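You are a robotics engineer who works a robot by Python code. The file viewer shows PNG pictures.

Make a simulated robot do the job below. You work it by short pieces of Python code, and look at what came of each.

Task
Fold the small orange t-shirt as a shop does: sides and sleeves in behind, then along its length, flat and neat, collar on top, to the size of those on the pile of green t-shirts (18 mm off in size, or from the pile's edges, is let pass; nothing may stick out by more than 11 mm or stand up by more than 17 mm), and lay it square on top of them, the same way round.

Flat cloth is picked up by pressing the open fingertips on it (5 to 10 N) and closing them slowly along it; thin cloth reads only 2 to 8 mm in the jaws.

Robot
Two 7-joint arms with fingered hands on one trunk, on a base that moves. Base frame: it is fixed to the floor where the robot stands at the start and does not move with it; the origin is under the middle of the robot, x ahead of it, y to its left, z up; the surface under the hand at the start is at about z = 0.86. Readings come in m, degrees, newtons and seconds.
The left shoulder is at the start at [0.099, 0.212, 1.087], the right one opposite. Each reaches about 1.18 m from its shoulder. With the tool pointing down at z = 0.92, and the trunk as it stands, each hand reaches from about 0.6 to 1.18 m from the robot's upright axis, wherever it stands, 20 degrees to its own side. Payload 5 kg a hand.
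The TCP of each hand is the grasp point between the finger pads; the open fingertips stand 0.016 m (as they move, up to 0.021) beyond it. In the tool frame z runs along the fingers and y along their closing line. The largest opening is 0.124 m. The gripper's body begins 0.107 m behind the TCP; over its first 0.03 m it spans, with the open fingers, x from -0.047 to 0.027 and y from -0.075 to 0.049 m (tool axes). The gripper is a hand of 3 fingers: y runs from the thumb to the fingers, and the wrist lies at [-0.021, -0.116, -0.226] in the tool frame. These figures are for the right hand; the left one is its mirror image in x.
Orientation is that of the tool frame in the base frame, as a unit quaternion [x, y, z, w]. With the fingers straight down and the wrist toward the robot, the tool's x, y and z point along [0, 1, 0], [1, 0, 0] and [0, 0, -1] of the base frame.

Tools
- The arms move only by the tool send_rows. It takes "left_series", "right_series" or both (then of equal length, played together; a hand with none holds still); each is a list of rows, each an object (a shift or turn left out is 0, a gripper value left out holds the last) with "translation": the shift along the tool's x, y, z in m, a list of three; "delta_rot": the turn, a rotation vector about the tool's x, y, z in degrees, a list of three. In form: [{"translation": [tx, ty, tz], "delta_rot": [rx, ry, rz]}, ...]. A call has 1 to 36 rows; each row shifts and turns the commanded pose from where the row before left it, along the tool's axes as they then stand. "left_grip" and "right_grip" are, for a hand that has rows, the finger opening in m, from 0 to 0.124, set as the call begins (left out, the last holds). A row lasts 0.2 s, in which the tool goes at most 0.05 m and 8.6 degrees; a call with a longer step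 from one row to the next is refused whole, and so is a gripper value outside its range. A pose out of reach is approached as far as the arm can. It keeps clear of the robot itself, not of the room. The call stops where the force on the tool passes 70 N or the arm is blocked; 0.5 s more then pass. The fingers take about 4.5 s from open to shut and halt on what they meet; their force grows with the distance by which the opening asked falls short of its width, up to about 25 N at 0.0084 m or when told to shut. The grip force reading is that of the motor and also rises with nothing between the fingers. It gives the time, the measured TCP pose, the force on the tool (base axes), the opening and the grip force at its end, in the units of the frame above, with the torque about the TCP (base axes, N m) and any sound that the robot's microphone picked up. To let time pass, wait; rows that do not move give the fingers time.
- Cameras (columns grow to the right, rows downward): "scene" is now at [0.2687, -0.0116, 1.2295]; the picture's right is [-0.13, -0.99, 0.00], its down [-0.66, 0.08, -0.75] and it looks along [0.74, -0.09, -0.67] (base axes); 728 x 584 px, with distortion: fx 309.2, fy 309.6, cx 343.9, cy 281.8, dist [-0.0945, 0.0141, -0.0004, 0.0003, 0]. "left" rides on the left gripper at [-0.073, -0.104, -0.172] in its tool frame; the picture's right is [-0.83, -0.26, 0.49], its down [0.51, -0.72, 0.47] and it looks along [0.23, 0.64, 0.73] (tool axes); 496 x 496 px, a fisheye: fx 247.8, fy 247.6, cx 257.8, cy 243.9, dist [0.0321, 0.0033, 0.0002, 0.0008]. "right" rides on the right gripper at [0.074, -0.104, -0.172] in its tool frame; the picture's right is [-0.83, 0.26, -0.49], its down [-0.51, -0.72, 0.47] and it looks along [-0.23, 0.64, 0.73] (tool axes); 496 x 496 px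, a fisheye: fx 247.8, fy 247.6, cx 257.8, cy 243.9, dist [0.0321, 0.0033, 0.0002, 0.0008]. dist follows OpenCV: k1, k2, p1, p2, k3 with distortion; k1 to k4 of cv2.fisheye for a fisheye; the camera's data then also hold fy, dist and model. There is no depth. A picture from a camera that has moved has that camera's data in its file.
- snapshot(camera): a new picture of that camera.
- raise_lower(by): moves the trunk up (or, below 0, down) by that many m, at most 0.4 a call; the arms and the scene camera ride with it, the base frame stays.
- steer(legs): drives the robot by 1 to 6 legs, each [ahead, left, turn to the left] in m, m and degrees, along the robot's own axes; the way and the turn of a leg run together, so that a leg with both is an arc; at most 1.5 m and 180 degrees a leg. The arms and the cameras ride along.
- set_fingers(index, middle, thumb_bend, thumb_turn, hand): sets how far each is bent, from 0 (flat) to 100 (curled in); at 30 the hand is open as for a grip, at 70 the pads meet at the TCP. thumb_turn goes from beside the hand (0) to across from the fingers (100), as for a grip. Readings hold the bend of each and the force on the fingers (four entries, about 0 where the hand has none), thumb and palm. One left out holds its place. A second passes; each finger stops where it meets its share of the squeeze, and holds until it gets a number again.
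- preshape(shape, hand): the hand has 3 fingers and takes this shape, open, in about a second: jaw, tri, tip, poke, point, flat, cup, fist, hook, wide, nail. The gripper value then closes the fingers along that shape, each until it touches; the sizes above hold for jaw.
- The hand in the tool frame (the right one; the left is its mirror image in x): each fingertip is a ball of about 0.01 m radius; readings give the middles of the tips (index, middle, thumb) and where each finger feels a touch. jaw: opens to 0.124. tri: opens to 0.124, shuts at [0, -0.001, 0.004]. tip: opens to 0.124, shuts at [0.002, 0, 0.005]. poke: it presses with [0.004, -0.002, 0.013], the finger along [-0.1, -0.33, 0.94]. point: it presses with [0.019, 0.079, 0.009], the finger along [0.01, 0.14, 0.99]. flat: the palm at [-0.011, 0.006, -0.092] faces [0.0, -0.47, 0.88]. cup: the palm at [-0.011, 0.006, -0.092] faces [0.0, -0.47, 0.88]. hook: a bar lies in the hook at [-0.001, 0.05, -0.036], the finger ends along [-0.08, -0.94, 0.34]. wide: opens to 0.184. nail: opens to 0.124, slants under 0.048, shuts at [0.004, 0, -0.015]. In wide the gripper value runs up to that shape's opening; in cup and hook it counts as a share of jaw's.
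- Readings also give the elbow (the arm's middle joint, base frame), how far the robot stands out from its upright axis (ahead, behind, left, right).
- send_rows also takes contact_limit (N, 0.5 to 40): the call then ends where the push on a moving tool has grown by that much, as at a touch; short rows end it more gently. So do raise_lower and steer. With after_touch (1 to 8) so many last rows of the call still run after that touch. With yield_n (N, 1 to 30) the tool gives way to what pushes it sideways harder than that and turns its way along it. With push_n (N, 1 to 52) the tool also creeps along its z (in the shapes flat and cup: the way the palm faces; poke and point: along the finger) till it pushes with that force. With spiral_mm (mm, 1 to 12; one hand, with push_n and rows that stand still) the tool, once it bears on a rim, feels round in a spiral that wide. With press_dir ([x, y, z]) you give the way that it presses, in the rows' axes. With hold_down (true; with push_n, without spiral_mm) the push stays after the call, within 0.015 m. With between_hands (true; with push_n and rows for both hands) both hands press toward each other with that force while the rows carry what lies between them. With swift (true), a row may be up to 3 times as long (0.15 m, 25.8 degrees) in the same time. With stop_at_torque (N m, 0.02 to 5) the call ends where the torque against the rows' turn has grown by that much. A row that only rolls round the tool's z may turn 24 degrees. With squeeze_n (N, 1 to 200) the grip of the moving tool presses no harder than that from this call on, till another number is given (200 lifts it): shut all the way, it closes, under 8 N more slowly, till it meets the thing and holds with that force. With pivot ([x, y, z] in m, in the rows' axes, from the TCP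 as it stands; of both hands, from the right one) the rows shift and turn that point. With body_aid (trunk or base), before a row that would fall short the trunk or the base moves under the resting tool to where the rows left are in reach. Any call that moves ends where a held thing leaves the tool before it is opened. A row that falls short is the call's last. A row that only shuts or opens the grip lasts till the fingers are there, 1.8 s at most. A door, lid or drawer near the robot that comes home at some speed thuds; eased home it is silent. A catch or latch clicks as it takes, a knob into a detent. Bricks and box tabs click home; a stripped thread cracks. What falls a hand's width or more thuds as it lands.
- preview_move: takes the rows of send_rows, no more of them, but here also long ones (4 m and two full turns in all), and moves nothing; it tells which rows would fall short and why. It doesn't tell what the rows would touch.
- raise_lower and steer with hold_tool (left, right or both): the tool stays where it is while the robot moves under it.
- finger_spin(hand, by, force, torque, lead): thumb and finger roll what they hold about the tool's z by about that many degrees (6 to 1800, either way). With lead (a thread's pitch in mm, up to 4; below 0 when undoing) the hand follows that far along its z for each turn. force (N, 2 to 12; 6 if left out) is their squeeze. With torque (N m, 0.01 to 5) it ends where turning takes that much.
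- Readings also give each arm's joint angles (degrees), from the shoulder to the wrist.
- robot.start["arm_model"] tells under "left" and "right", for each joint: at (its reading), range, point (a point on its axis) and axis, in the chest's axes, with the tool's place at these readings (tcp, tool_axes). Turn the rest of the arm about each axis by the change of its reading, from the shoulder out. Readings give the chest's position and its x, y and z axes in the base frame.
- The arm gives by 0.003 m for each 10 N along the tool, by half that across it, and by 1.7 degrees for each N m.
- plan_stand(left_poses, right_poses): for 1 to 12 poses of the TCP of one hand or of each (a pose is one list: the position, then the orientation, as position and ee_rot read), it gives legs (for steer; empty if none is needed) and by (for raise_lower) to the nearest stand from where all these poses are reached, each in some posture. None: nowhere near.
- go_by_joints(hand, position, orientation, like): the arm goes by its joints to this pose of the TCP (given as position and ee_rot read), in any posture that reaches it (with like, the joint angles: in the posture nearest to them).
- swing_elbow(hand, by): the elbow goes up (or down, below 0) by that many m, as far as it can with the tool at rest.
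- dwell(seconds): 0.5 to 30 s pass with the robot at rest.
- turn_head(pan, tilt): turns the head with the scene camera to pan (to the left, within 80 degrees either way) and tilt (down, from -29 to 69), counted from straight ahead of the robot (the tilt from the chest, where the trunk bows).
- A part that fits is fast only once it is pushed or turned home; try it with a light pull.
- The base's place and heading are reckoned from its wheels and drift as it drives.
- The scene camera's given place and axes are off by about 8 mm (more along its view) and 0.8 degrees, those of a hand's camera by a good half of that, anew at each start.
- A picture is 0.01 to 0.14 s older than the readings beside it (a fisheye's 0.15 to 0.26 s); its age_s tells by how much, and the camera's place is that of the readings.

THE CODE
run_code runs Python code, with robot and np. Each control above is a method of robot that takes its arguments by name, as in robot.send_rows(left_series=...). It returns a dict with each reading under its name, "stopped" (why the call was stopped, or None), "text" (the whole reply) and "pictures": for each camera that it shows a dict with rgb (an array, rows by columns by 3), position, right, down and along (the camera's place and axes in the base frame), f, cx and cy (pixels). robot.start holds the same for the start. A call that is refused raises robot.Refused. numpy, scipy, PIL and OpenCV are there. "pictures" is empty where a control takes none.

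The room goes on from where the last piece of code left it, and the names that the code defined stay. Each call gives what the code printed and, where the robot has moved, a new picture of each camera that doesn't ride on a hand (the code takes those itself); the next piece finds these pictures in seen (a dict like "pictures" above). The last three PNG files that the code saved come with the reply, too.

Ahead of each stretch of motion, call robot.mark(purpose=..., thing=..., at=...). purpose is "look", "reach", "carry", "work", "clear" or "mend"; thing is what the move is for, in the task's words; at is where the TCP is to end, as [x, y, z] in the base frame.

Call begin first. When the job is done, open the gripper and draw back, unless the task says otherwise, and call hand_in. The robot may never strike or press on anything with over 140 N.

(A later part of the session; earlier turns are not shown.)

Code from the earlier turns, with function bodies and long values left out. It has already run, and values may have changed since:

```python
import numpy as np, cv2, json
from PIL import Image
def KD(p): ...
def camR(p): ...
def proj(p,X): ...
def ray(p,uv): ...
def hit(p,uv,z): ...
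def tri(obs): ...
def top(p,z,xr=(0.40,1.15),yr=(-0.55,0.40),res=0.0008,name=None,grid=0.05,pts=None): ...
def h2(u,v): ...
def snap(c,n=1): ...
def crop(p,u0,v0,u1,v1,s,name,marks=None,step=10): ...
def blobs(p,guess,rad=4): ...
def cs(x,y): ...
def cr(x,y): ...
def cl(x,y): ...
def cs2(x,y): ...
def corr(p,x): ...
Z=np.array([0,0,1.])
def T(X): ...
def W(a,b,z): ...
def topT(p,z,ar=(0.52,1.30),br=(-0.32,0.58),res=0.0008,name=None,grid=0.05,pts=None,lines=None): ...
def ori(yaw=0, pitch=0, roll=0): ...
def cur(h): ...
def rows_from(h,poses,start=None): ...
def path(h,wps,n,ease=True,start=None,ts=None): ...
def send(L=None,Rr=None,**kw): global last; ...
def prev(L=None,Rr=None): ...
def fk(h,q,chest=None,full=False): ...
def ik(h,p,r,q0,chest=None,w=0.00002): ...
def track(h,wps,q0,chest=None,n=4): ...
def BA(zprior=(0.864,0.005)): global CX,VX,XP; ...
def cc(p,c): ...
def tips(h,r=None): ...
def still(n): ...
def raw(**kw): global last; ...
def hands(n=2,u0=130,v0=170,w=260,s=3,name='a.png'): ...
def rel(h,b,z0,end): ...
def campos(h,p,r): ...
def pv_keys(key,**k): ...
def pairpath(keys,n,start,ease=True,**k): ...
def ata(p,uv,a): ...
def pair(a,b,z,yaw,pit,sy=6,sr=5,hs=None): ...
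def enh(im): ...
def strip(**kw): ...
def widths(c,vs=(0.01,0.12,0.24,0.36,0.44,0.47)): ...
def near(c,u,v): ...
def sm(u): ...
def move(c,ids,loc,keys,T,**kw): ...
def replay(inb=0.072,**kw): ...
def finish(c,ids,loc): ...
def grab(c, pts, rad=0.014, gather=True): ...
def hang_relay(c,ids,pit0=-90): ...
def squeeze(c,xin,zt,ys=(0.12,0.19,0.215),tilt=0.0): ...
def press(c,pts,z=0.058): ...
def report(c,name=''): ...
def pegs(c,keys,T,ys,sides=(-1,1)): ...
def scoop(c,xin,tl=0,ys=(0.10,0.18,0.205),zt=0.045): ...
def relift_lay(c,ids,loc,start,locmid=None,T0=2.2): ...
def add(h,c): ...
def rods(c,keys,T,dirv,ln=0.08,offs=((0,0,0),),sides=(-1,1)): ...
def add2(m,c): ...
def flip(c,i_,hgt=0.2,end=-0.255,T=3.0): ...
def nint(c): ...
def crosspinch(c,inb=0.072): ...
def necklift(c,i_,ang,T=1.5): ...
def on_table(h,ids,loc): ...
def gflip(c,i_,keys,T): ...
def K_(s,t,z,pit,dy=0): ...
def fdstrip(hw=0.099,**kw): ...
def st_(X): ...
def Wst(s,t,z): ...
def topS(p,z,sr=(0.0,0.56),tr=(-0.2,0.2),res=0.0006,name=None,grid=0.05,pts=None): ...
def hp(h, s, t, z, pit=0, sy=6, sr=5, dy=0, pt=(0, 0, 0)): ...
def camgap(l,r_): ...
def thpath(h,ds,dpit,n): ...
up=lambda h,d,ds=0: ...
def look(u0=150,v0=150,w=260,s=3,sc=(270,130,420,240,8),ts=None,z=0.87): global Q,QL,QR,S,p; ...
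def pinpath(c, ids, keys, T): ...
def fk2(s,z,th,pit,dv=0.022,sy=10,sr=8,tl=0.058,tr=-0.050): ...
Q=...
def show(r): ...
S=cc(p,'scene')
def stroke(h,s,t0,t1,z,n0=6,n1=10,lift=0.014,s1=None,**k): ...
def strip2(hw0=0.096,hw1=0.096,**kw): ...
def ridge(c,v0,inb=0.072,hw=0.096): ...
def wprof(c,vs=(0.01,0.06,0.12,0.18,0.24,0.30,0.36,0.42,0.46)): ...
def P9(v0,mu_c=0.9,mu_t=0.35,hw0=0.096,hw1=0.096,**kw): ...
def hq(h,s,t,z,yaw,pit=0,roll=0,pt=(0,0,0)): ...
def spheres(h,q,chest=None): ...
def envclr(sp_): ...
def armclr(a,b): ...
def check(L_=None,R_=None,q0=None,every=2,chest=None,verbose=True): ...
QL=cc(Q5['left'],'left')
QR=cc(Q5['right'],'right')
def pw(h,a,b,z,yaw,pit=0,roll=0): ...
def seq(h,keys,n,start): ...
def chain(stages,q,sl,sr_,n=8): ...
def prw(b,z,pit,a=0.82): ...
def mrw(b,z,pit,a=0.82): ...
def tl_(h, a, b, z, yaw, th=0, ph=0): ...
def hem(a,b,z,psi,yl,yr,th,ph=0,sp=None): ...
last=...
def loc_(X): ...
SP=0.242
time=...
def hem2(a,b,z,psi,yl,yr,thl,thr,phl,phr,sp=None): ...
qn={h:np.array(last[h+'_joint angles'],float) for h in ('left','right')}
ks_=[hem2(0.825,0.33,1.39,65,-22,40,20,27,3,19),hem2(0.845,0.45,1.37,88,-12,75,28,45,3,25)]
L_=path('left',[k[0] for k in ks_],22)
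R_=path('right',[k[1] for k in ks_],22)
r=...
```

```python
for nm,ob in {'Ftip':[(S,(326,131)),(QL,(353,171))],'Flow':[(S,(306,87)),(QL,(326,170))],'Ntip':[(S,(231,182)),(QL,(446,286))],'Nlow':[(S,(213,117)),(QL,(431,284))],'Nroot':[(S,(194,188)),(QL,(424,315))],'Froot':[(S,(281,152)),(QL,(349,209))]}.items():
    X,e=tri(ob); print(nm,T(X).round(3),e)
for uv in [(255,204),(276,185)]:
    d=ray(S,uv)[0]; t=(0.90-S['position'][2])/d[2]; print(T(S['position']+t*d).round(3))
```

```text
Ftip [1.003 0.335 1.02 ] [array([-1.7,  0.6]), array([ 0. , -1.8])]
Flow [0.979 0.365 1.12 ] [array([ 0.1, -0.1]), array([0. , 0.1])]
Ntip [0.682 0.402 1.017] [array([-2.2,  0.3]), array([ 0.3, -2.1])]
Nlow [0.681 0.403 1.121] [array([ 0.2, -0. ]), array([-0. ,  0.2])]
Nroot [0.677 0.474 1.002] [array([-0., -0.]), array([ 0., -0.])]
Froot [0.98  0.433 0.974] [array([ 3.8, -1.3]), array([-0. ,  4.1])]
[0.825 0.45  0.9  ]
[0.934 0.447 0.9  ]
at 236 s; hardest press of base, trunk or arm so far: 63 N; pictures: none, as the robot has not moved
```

```python
SP=0.240
k1_=[hem2(0.842,0.50,1.345,89,-12,75,30,45,3,25),hem2(0.835,0.455,1.305,90,-10,74,30,43,3,24),hem2(0.822,0.355,1.235,90,-8,70,28,36,2,18),hem2(0.815,0.28,1.165,90,-6,66,26,30,0,12)]
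k2_=[hem2(0.812,0.22,1.11,90,-5,60,25,27,0,8),hem2(0.81,0.11,0.99,90,-2,50,22,22,0,4),hem2(0.81,0.04,0.905,90,0,42,20,18,0,0)]
L_=path('left',[k[0] for k in k1_],24); R_=path('right',[k[1] for k in k1_],24); q_=check(L_,R_)
L2=path('left',[k[0] for k in k2_],12,start=k1_[-1][0]); R2=path('right',[k[1] for k in k2_],12,start=k1_[-1][1]); check(L2,R2,q0=q_)
r=prev(L_+L2,R_+R2)
if 'fall short' not in r['text']:
    robot.mark(purpose='mend',thing='orange t-shirt: lay it out face up',at=[float(x) for x in W(0.81,0.04,0.905)])
    r=send(L_,R_)
    look(0,0,496,2,sc=(170,60,470,320,4))
```

```text
check {'arm': (0.068, 'hand-cam', 23), 'left': (0.343, 'thumb-table', 23), 'right': (0.102, 'elbow-pile', 23)} ikerr 0.0 q [146.0, 25.0, -78.0, 101.0, 70.0, -98.0, 34.0] [123.0, 36.0, -58.0, 76.0, 93.0, -51.0, -12.0]
check {'arm': (0.045, 'hand-cam', 8), 'left': (0.061, 'thumb-pile', 11), 'right': (0.019, 'hand-box', 11)} ikerr 0.0 q [131.0, 4.0, -90.0, 105.0, 54.0, -98.0, 70.0] [108.0, 61.0, -65.0, 93.0, 85.0, -49.0, 13.0]
every row is in reach
left fingertips at the last pose, as now bent (base frame): [[0.657, -0.23, 0.9], [0.663, -0.21, 0.907], [0.642, -0.217, 0.903]]
right fingertips at the last pose, as now bent (base frame): [[0.876, -0.304, 0.899], [0.885, -0.326, 0.894], [0.866, -0.319, 0.894]]
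t 241.1 stopped None
left T [0.6936 0.2795 1.1664] z [ 0.    0.44 -0.9 ] y [ 0.99 -0.1  -0.05] F [ 1.8  0.3 -0.4] gap 0.0 gf 24.7 ff [0.0, 0.0, 0.0, 0.0, 0.0, 0.0]
right T [0.9342 0.2801 1.1612] z [ 0.18  0.5  -0.85] y [0.3  0.79 0.53] F [-0.7  0.3 -0.3] gap 0.0 gf 24.4 ff [0.1, 0.1, 0.0, 0.0, 0.0, 0.0]
  elbows [0.318 0.551 1.273] [ 0.643 -0.249  1.092] j [150.0, 26.0, -83.0, 101.0, 74.0, -94.0, 35.0] [124.0, 37.0, -60.0, 76.0, 94.0, -50.0, -12.0]
at 242 s; hardest press of base, trunk or arm so far: 63 N; pictures: scene, a.png, s.png
```

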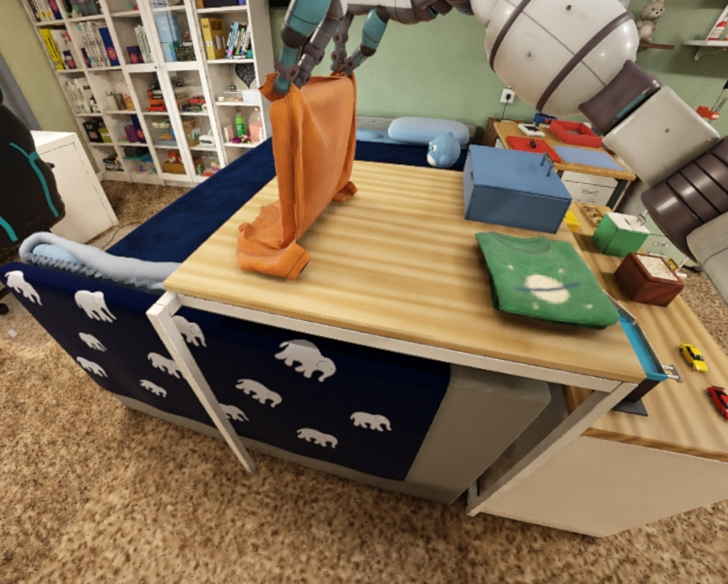

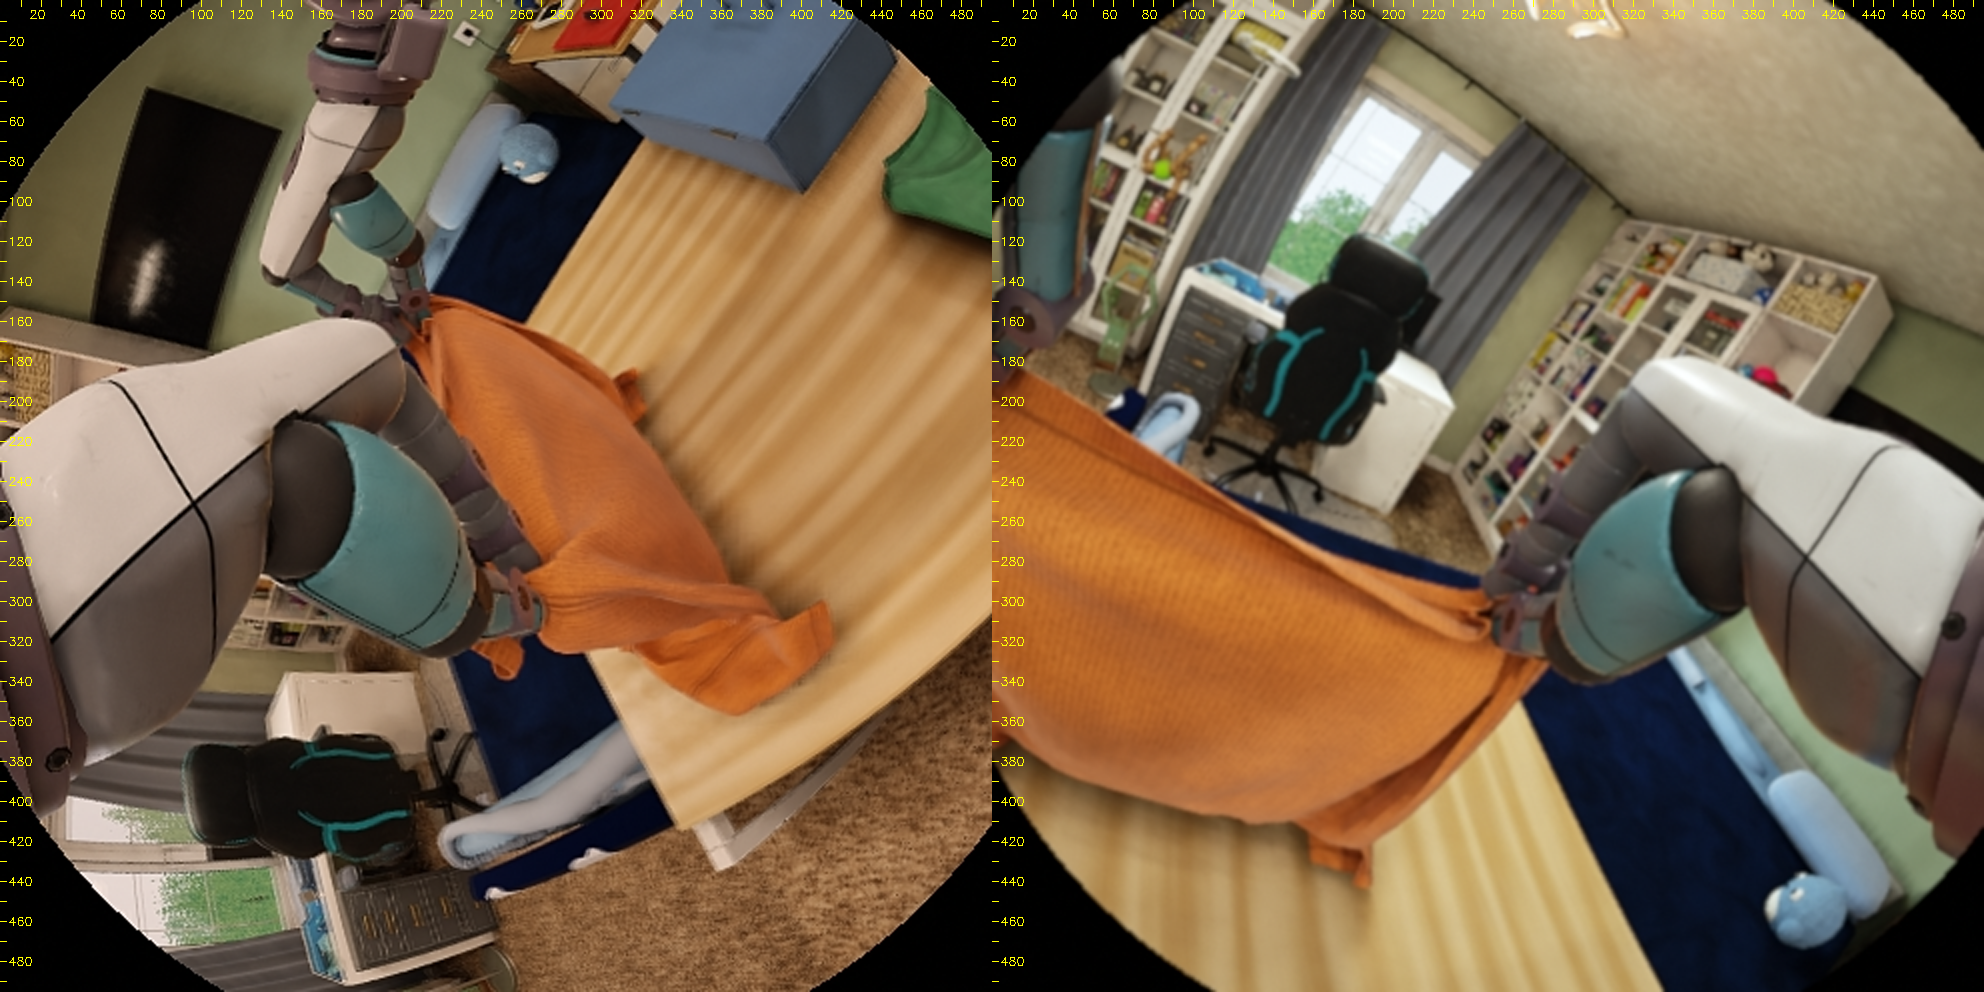

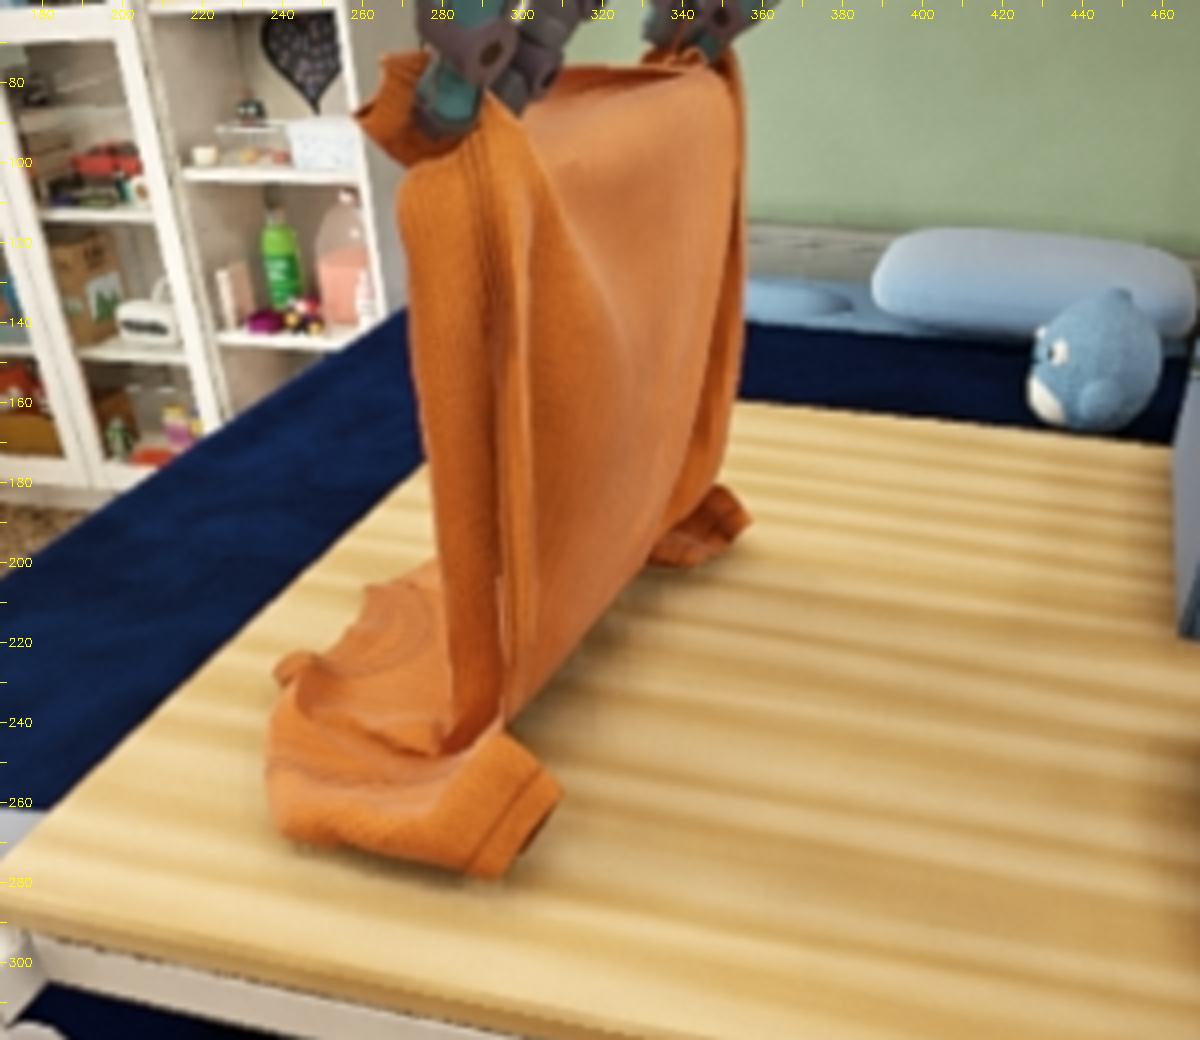

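```python
k2_=[hem2(0.812,0.215,1.11,90,-5,58,25,26,0,7),hem2(0.81,0.105,0.995,90,-3,45,23,20,0,2),hem2(0.81,0.04,0.907,90,-2,36,22,17,0,0)]
L2=path('left',[k[0] for k in k2_],16); R2=path('right',[k[1] for k in k2_],16); q_=check(L2,R2); print(T(fk('right',q_['right'],None,True)[2][3]))
r=send(L2,R2)
look(0,0,496,2,sc=(170,100,500,320,4))
```

```text
check {'arm': (0.043, 'hand-cam', 8), 'left': (0.062, 'thumb-pile', 15), 'right': (0.023, 'hand-box', 15)} ikerr 0.0 q [136.0, 3.0, -94.0, 105.0, 59.0, -94.0, 70.0] [111.0, 61.0, -69.0, 94.0, 80.0, -50.0, 23.0]
[ 0.55871875 -0.43715925  1.03387418]
t 245.5 stopped None
left T [0.6902 0.0396 0.9075] z [-0.    0.37 -0.93] y [ 1.   -0.03 -0.01] F [ 0.9  0.4 -0.3] gap 0.0 gf 25.1 ff [0.1, 0.0, 0.0, 0.0, 0.0, 0.0]
right T [0.9306 0.041  0.902 ] z [-0.    0.29 -0.96] y [0.81 0.56 0.17] F [-0.2  0.9  0. ] gap 0.0 gf 25.2 ff [0.0, 0.0, 0.0, 0.0, 0.0, 0.0]
  elbows [0.453 0.402 1.17 ] [ 0.559 -0.436  1.034] j [136.0, 3.0, -95.0, 105.0, 59.0, -94.0, 70.0] [112.0, 61.0, -69.0, 94.0, 80.0, -50.0, 23.0]
at 246 s; hardest press of base, trunk or arm so far: 63 N; pictures: scene, a.png, s.png
```

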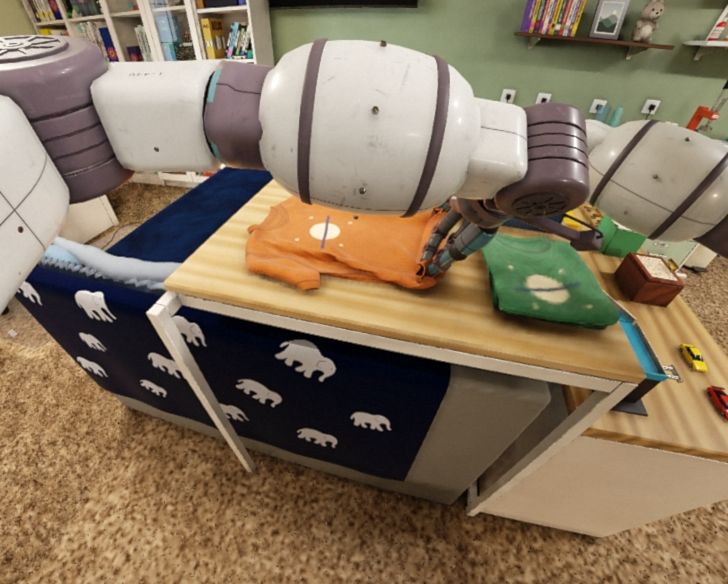

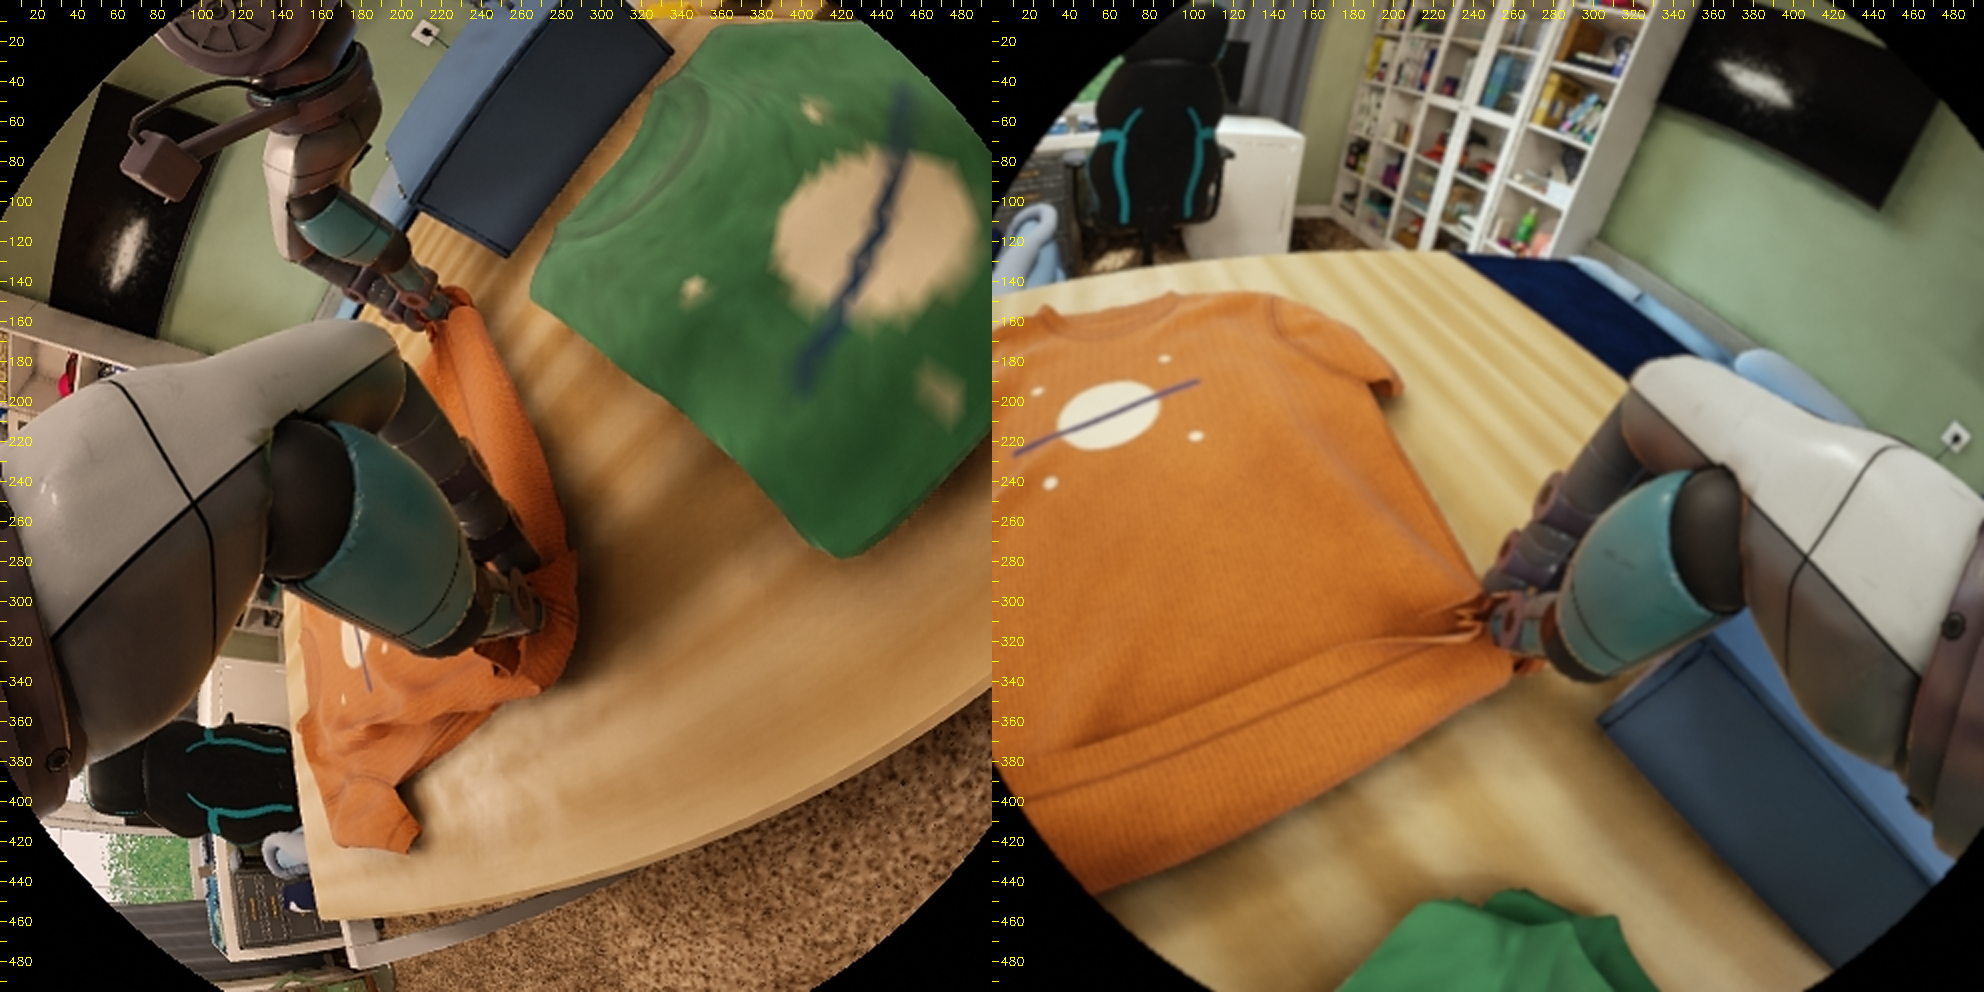

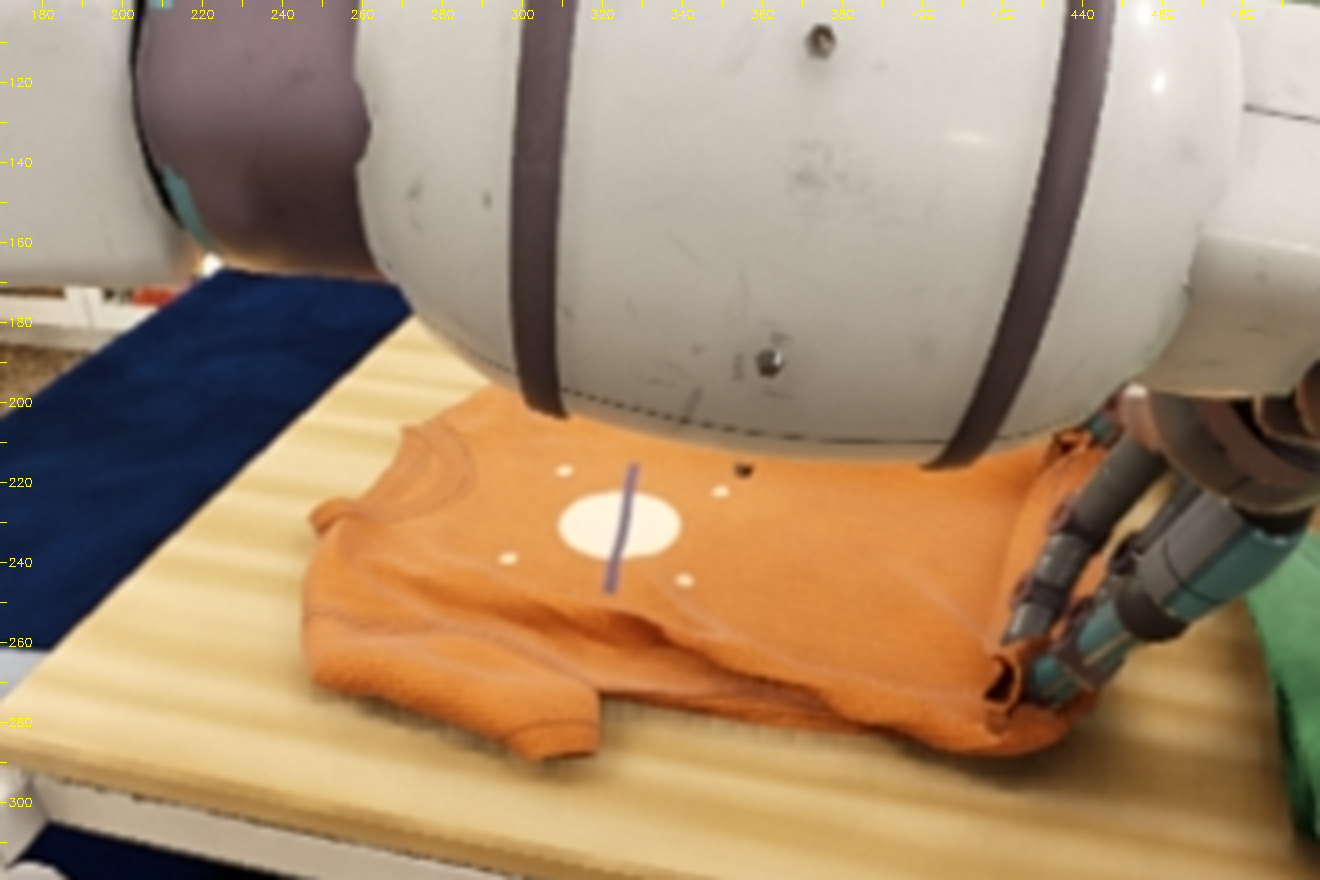

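```python
l0,r0=cur('left'),cur('right')
kl=[tl_('left',0.688,0.028,0.925,-2,24),tl_('left',0.69,0.05,0.985,-2,12),tl_('left',0.72,0.33,1.06,0,0)]
kr=[tl_('right',0.93,0.034,0.928,34,17),tl_('right',0.93,0.05,0.985,28,10),tl_('right',0.90,0.13,1.07,15,0)]
L_=[l0]*5+path('left',kl,18,ts=[0.17,0.42,1]); R_=[r0]*5+path('right',kr,18,ts=[0.17,0.42,1]); check(L_,R_); r=prev(L_,R_)
if 'fall short' not in r['text']:
    robot.mark(purpose='mend',thing='orange t-shirt: let go of the hem and move toward the shoulders',at=[float(x) for x in kl[-1][0]])
    r=send(L_,R_,left_grip=0.045,right_grip=0.045)
    look(0,0,496,2,sc=(190,140,490,320,4))
    Image.fromarray(np.hstack([enh(topT(q,0.870,(0.56,1.12),(-0.08,0.53),0.0008)) for q in (QL,QR)])).save('b.png')
```

```text
check {'arm': (0.045, 'hand-cam', 14), 'left': (0.062, 'thumb-pile', 0), 'right': (0.022, 'hand-box', 0)} ikerr 0.0 q [135.0, 37.0, -77.0, 102.0, 75.0, -79.0, 44.0] [133.0, 43.0, -74.0, 91.0, 65.0, -88.0, 51.0]
every row is in reach
left fingertips at the last pose, as now bent (base frame): [[0.796, 0.025, 1.054], [0.803, 0.046, 1.054], [0.781, 0.039, 1.055]]
right fingertips at the last pose, as now bent (base frame): [[0.887, -0.213, 1.061], [0.884, -0.237, 1.062], [0.87, -0.221, 1.062]]
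t 251.6 stopped None
left T [0.72   0.33   1.0598] z [ 0.  0. -1.] y [1. 0. 0.] F [0.1 0.2 0. ] gap 0.0448 gf 0.1 ff [0.0, 0.0, 0.1, 0.0, 0.1, 0.1]
right T [0.8999 0.1287 1.0667] z [ 0.    0.01 -1.  ] y [0.97 0.26 0.01] F [ 0.3 -0.1 -0.6] gap 0.0451 gf 0.1 ff [0.0, 0.0, 0.0, 0.0, 0.1, 0.1]
  elbows [0.282 0.625 1.151] [ 0.626 -0.304  1.136] j [134.0, 37.0, -76.0, 102.0, 75.0, -80.0, 44.0] [132.0, 44.0, -74.0, 91.0, 65.0, -87.0, 52.0]
at 252 s; hardest press of base, trunk or arm so far: 63 N; pictures: scene, a.png, s.png, b.png
```

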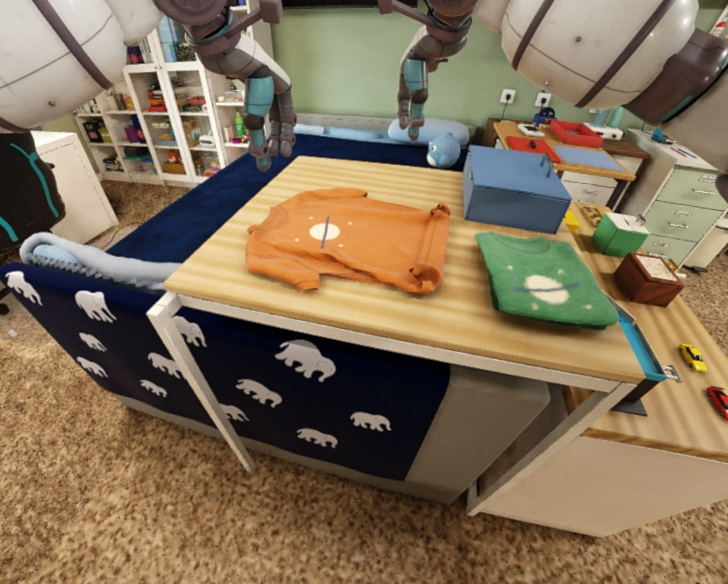

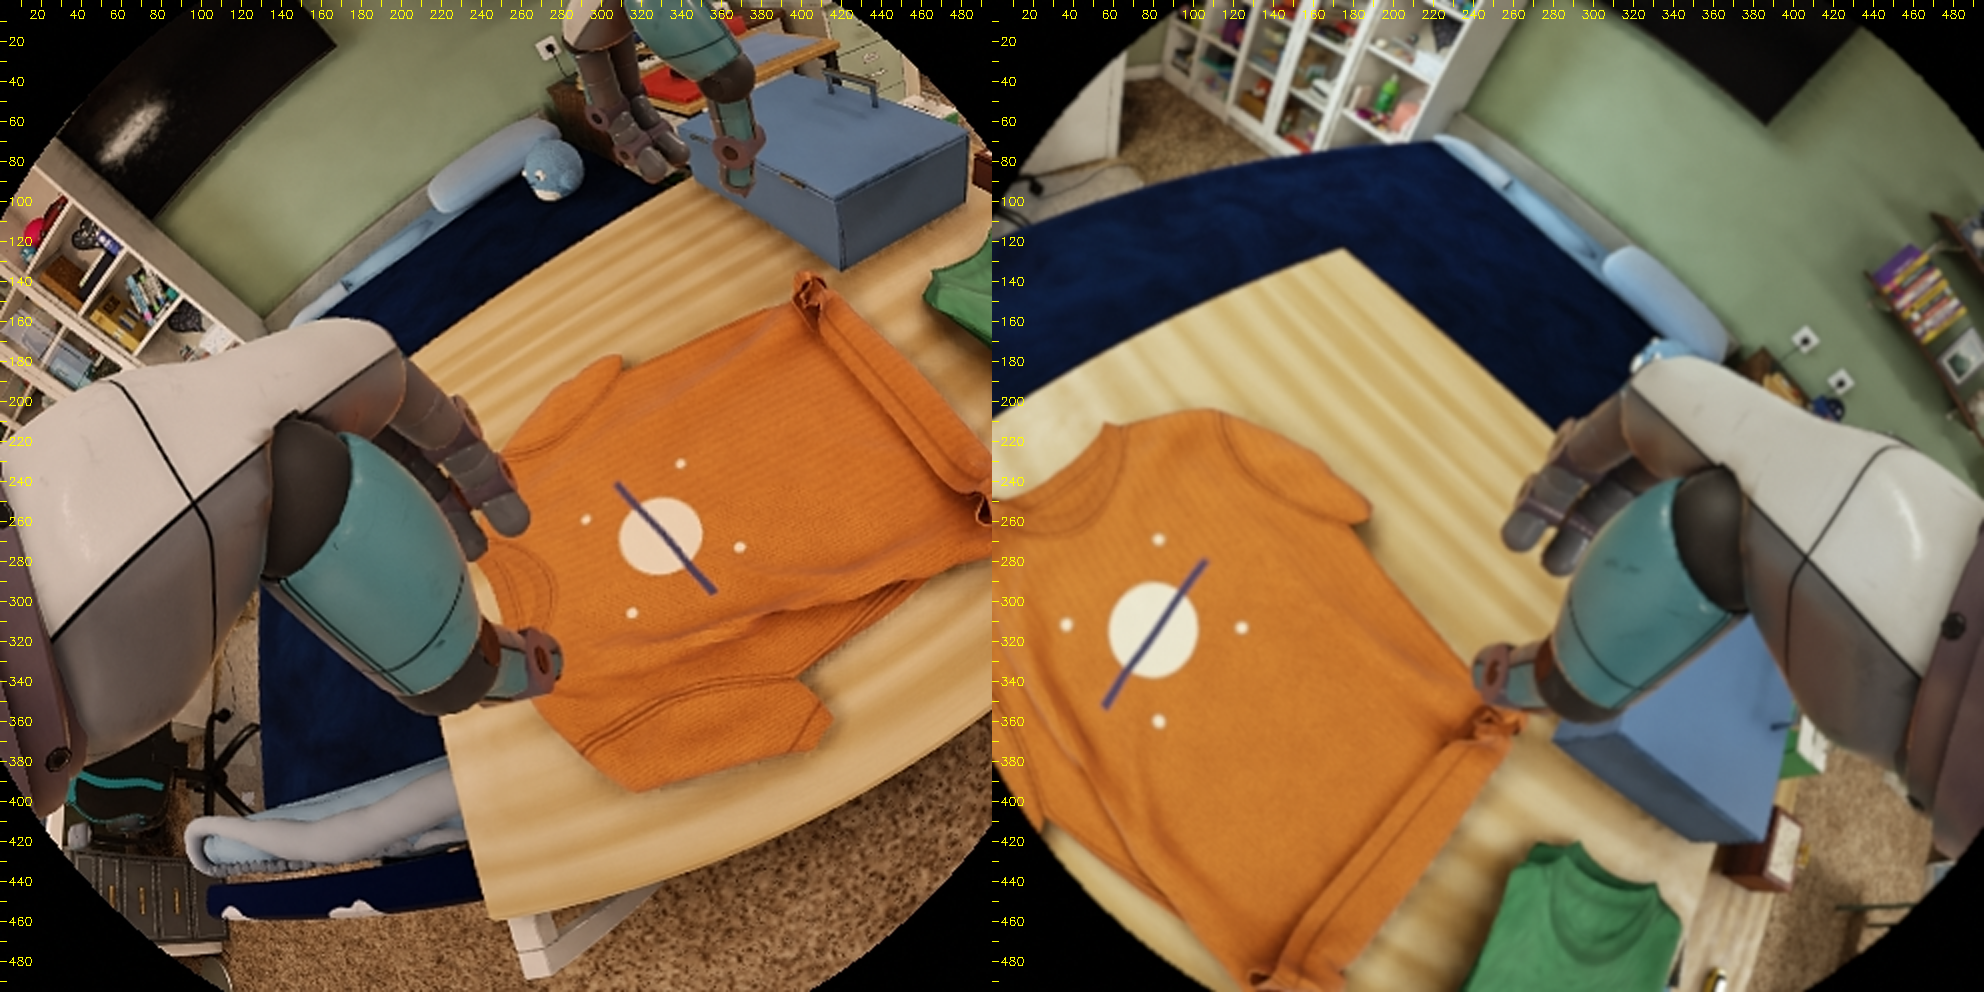

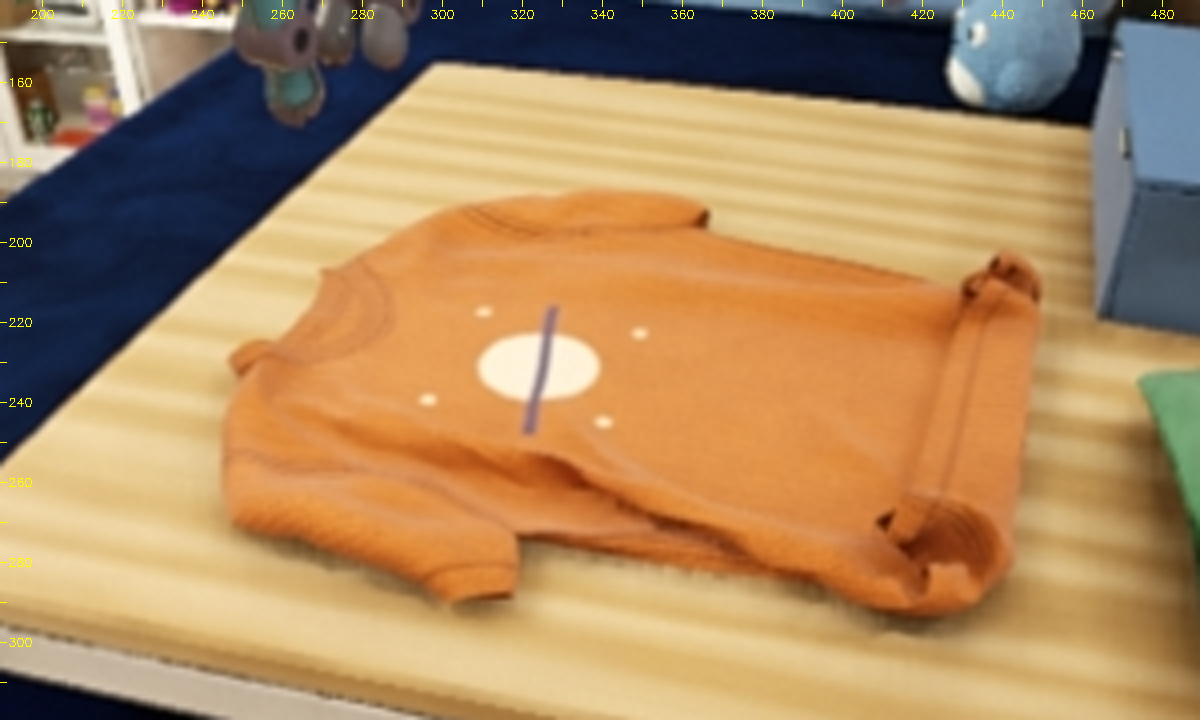

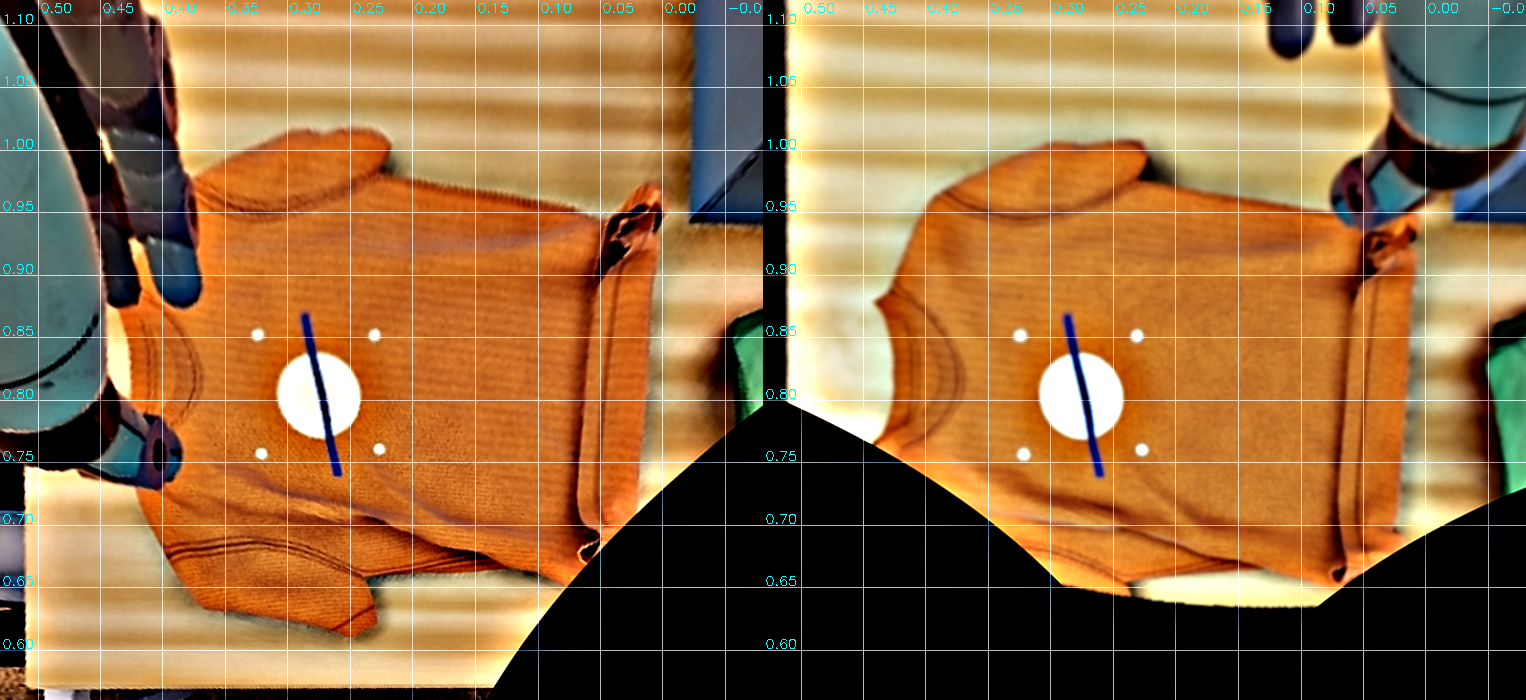

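```python
gl=tl_('left',0.690,0.388,0.915,12); gr=tl_('right',0.938,0.380,0.915,-18)
L_=path('left',[tl_('left',0.70,0.38,0.96,9),gl],14); R_=path('right',[tl_('right',0.935,0.33,0.975,-10),gr],14); check(L_,R_); r=prev(L_,R_)
if 'fall short' not in r['text']:
    robot.mark(purpose='mend',thing='orange t-shirt: pinch both shoulders',at=[float(x) for x in gl[0]-Z*0.035])
    r=send(L_,R_)
    look(100,120,380,2,sc=(190,140,490,320,4))
    pts=np.vstack([T(tips(h)) for h in Q]); print(pts.round(3))
    Image.fromarray(np.hstack([enh(topT(QL,0.871,(0.58,0.83),(0.22,0.48),0.0004,pts=pts,grid=0.02)),enh(topT(QR,0.871,(0.80,1.05),(0.22,0.48),0.0004,pts=pts,grid=0.02))[:625]])).save('b.png')
```

```text
check {'arm': (0.048, 'cam-fore', 13), 'left': (0.099, 'thumb-table', 13), 'right': (0.095, 'thumb-table', 13)} ikerr 0.0 q [125.0, 45.0, -82.0, 111.0, 61.0, -76.0, 57.0] [127.0, 7.0, -84.0, 53.0, 50.0, -92.0, 84.0]
every row is in reach
left fingertips at the last pose, as now bent (base frame): [[0.815, 0.084, 0.91], [0.82, 0.109, 0.91], [0.752, 0.105, 0.911]]
right fingertips at the last pose, as now bent (base frame): [[1.042, -0.018, 0.904], [1.025, -0.035, 0.904], [0.986, 0.019, 0.905]]
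t 254.8 stopped None
left T [0.6899 0.3884 0.9156] z [-0. -0. -1.] y [ 0.98  0.21 -0.  ] F [ 0.3 -0.2  0.3] gap 0.0448 gf 0.1 ff [0.1, 0.0, 0.1, 0.1, 0.0, 0.1]
right T [0.9379 0.3793 0.9098] z [-0.   -0.01 -1.  ] y [ 0.95 -0.31  0.  ] F [ 0.4  0.2 -0.5] gap 0.0451 gf 0.0 ff [0.1, 0.1, 0.1, 0.1, 0.0, 0.0]
  elbows [0.23  0.661 1.085] [0.623 0.002 1.097] j [125.0, 45.0, -82.0, 111.0, 62.0, -76.0, 57.0] [127.0, 7.0, -84.0, 53.0, 50.0, -92.0, 84.0]
[[0.723 0.386 0.911]
 [0.717 0.411 0.911]
 [0.656 0.382 0.911]
 [0.972 0.376 0.905]
 [0.963 0.355 0.905]
 [0.907 0.389 0.906]]
at 255 s; hardest press of base, trunk or arm so far: 63 N; pictures: scene, a.png, s.png, b.png
```

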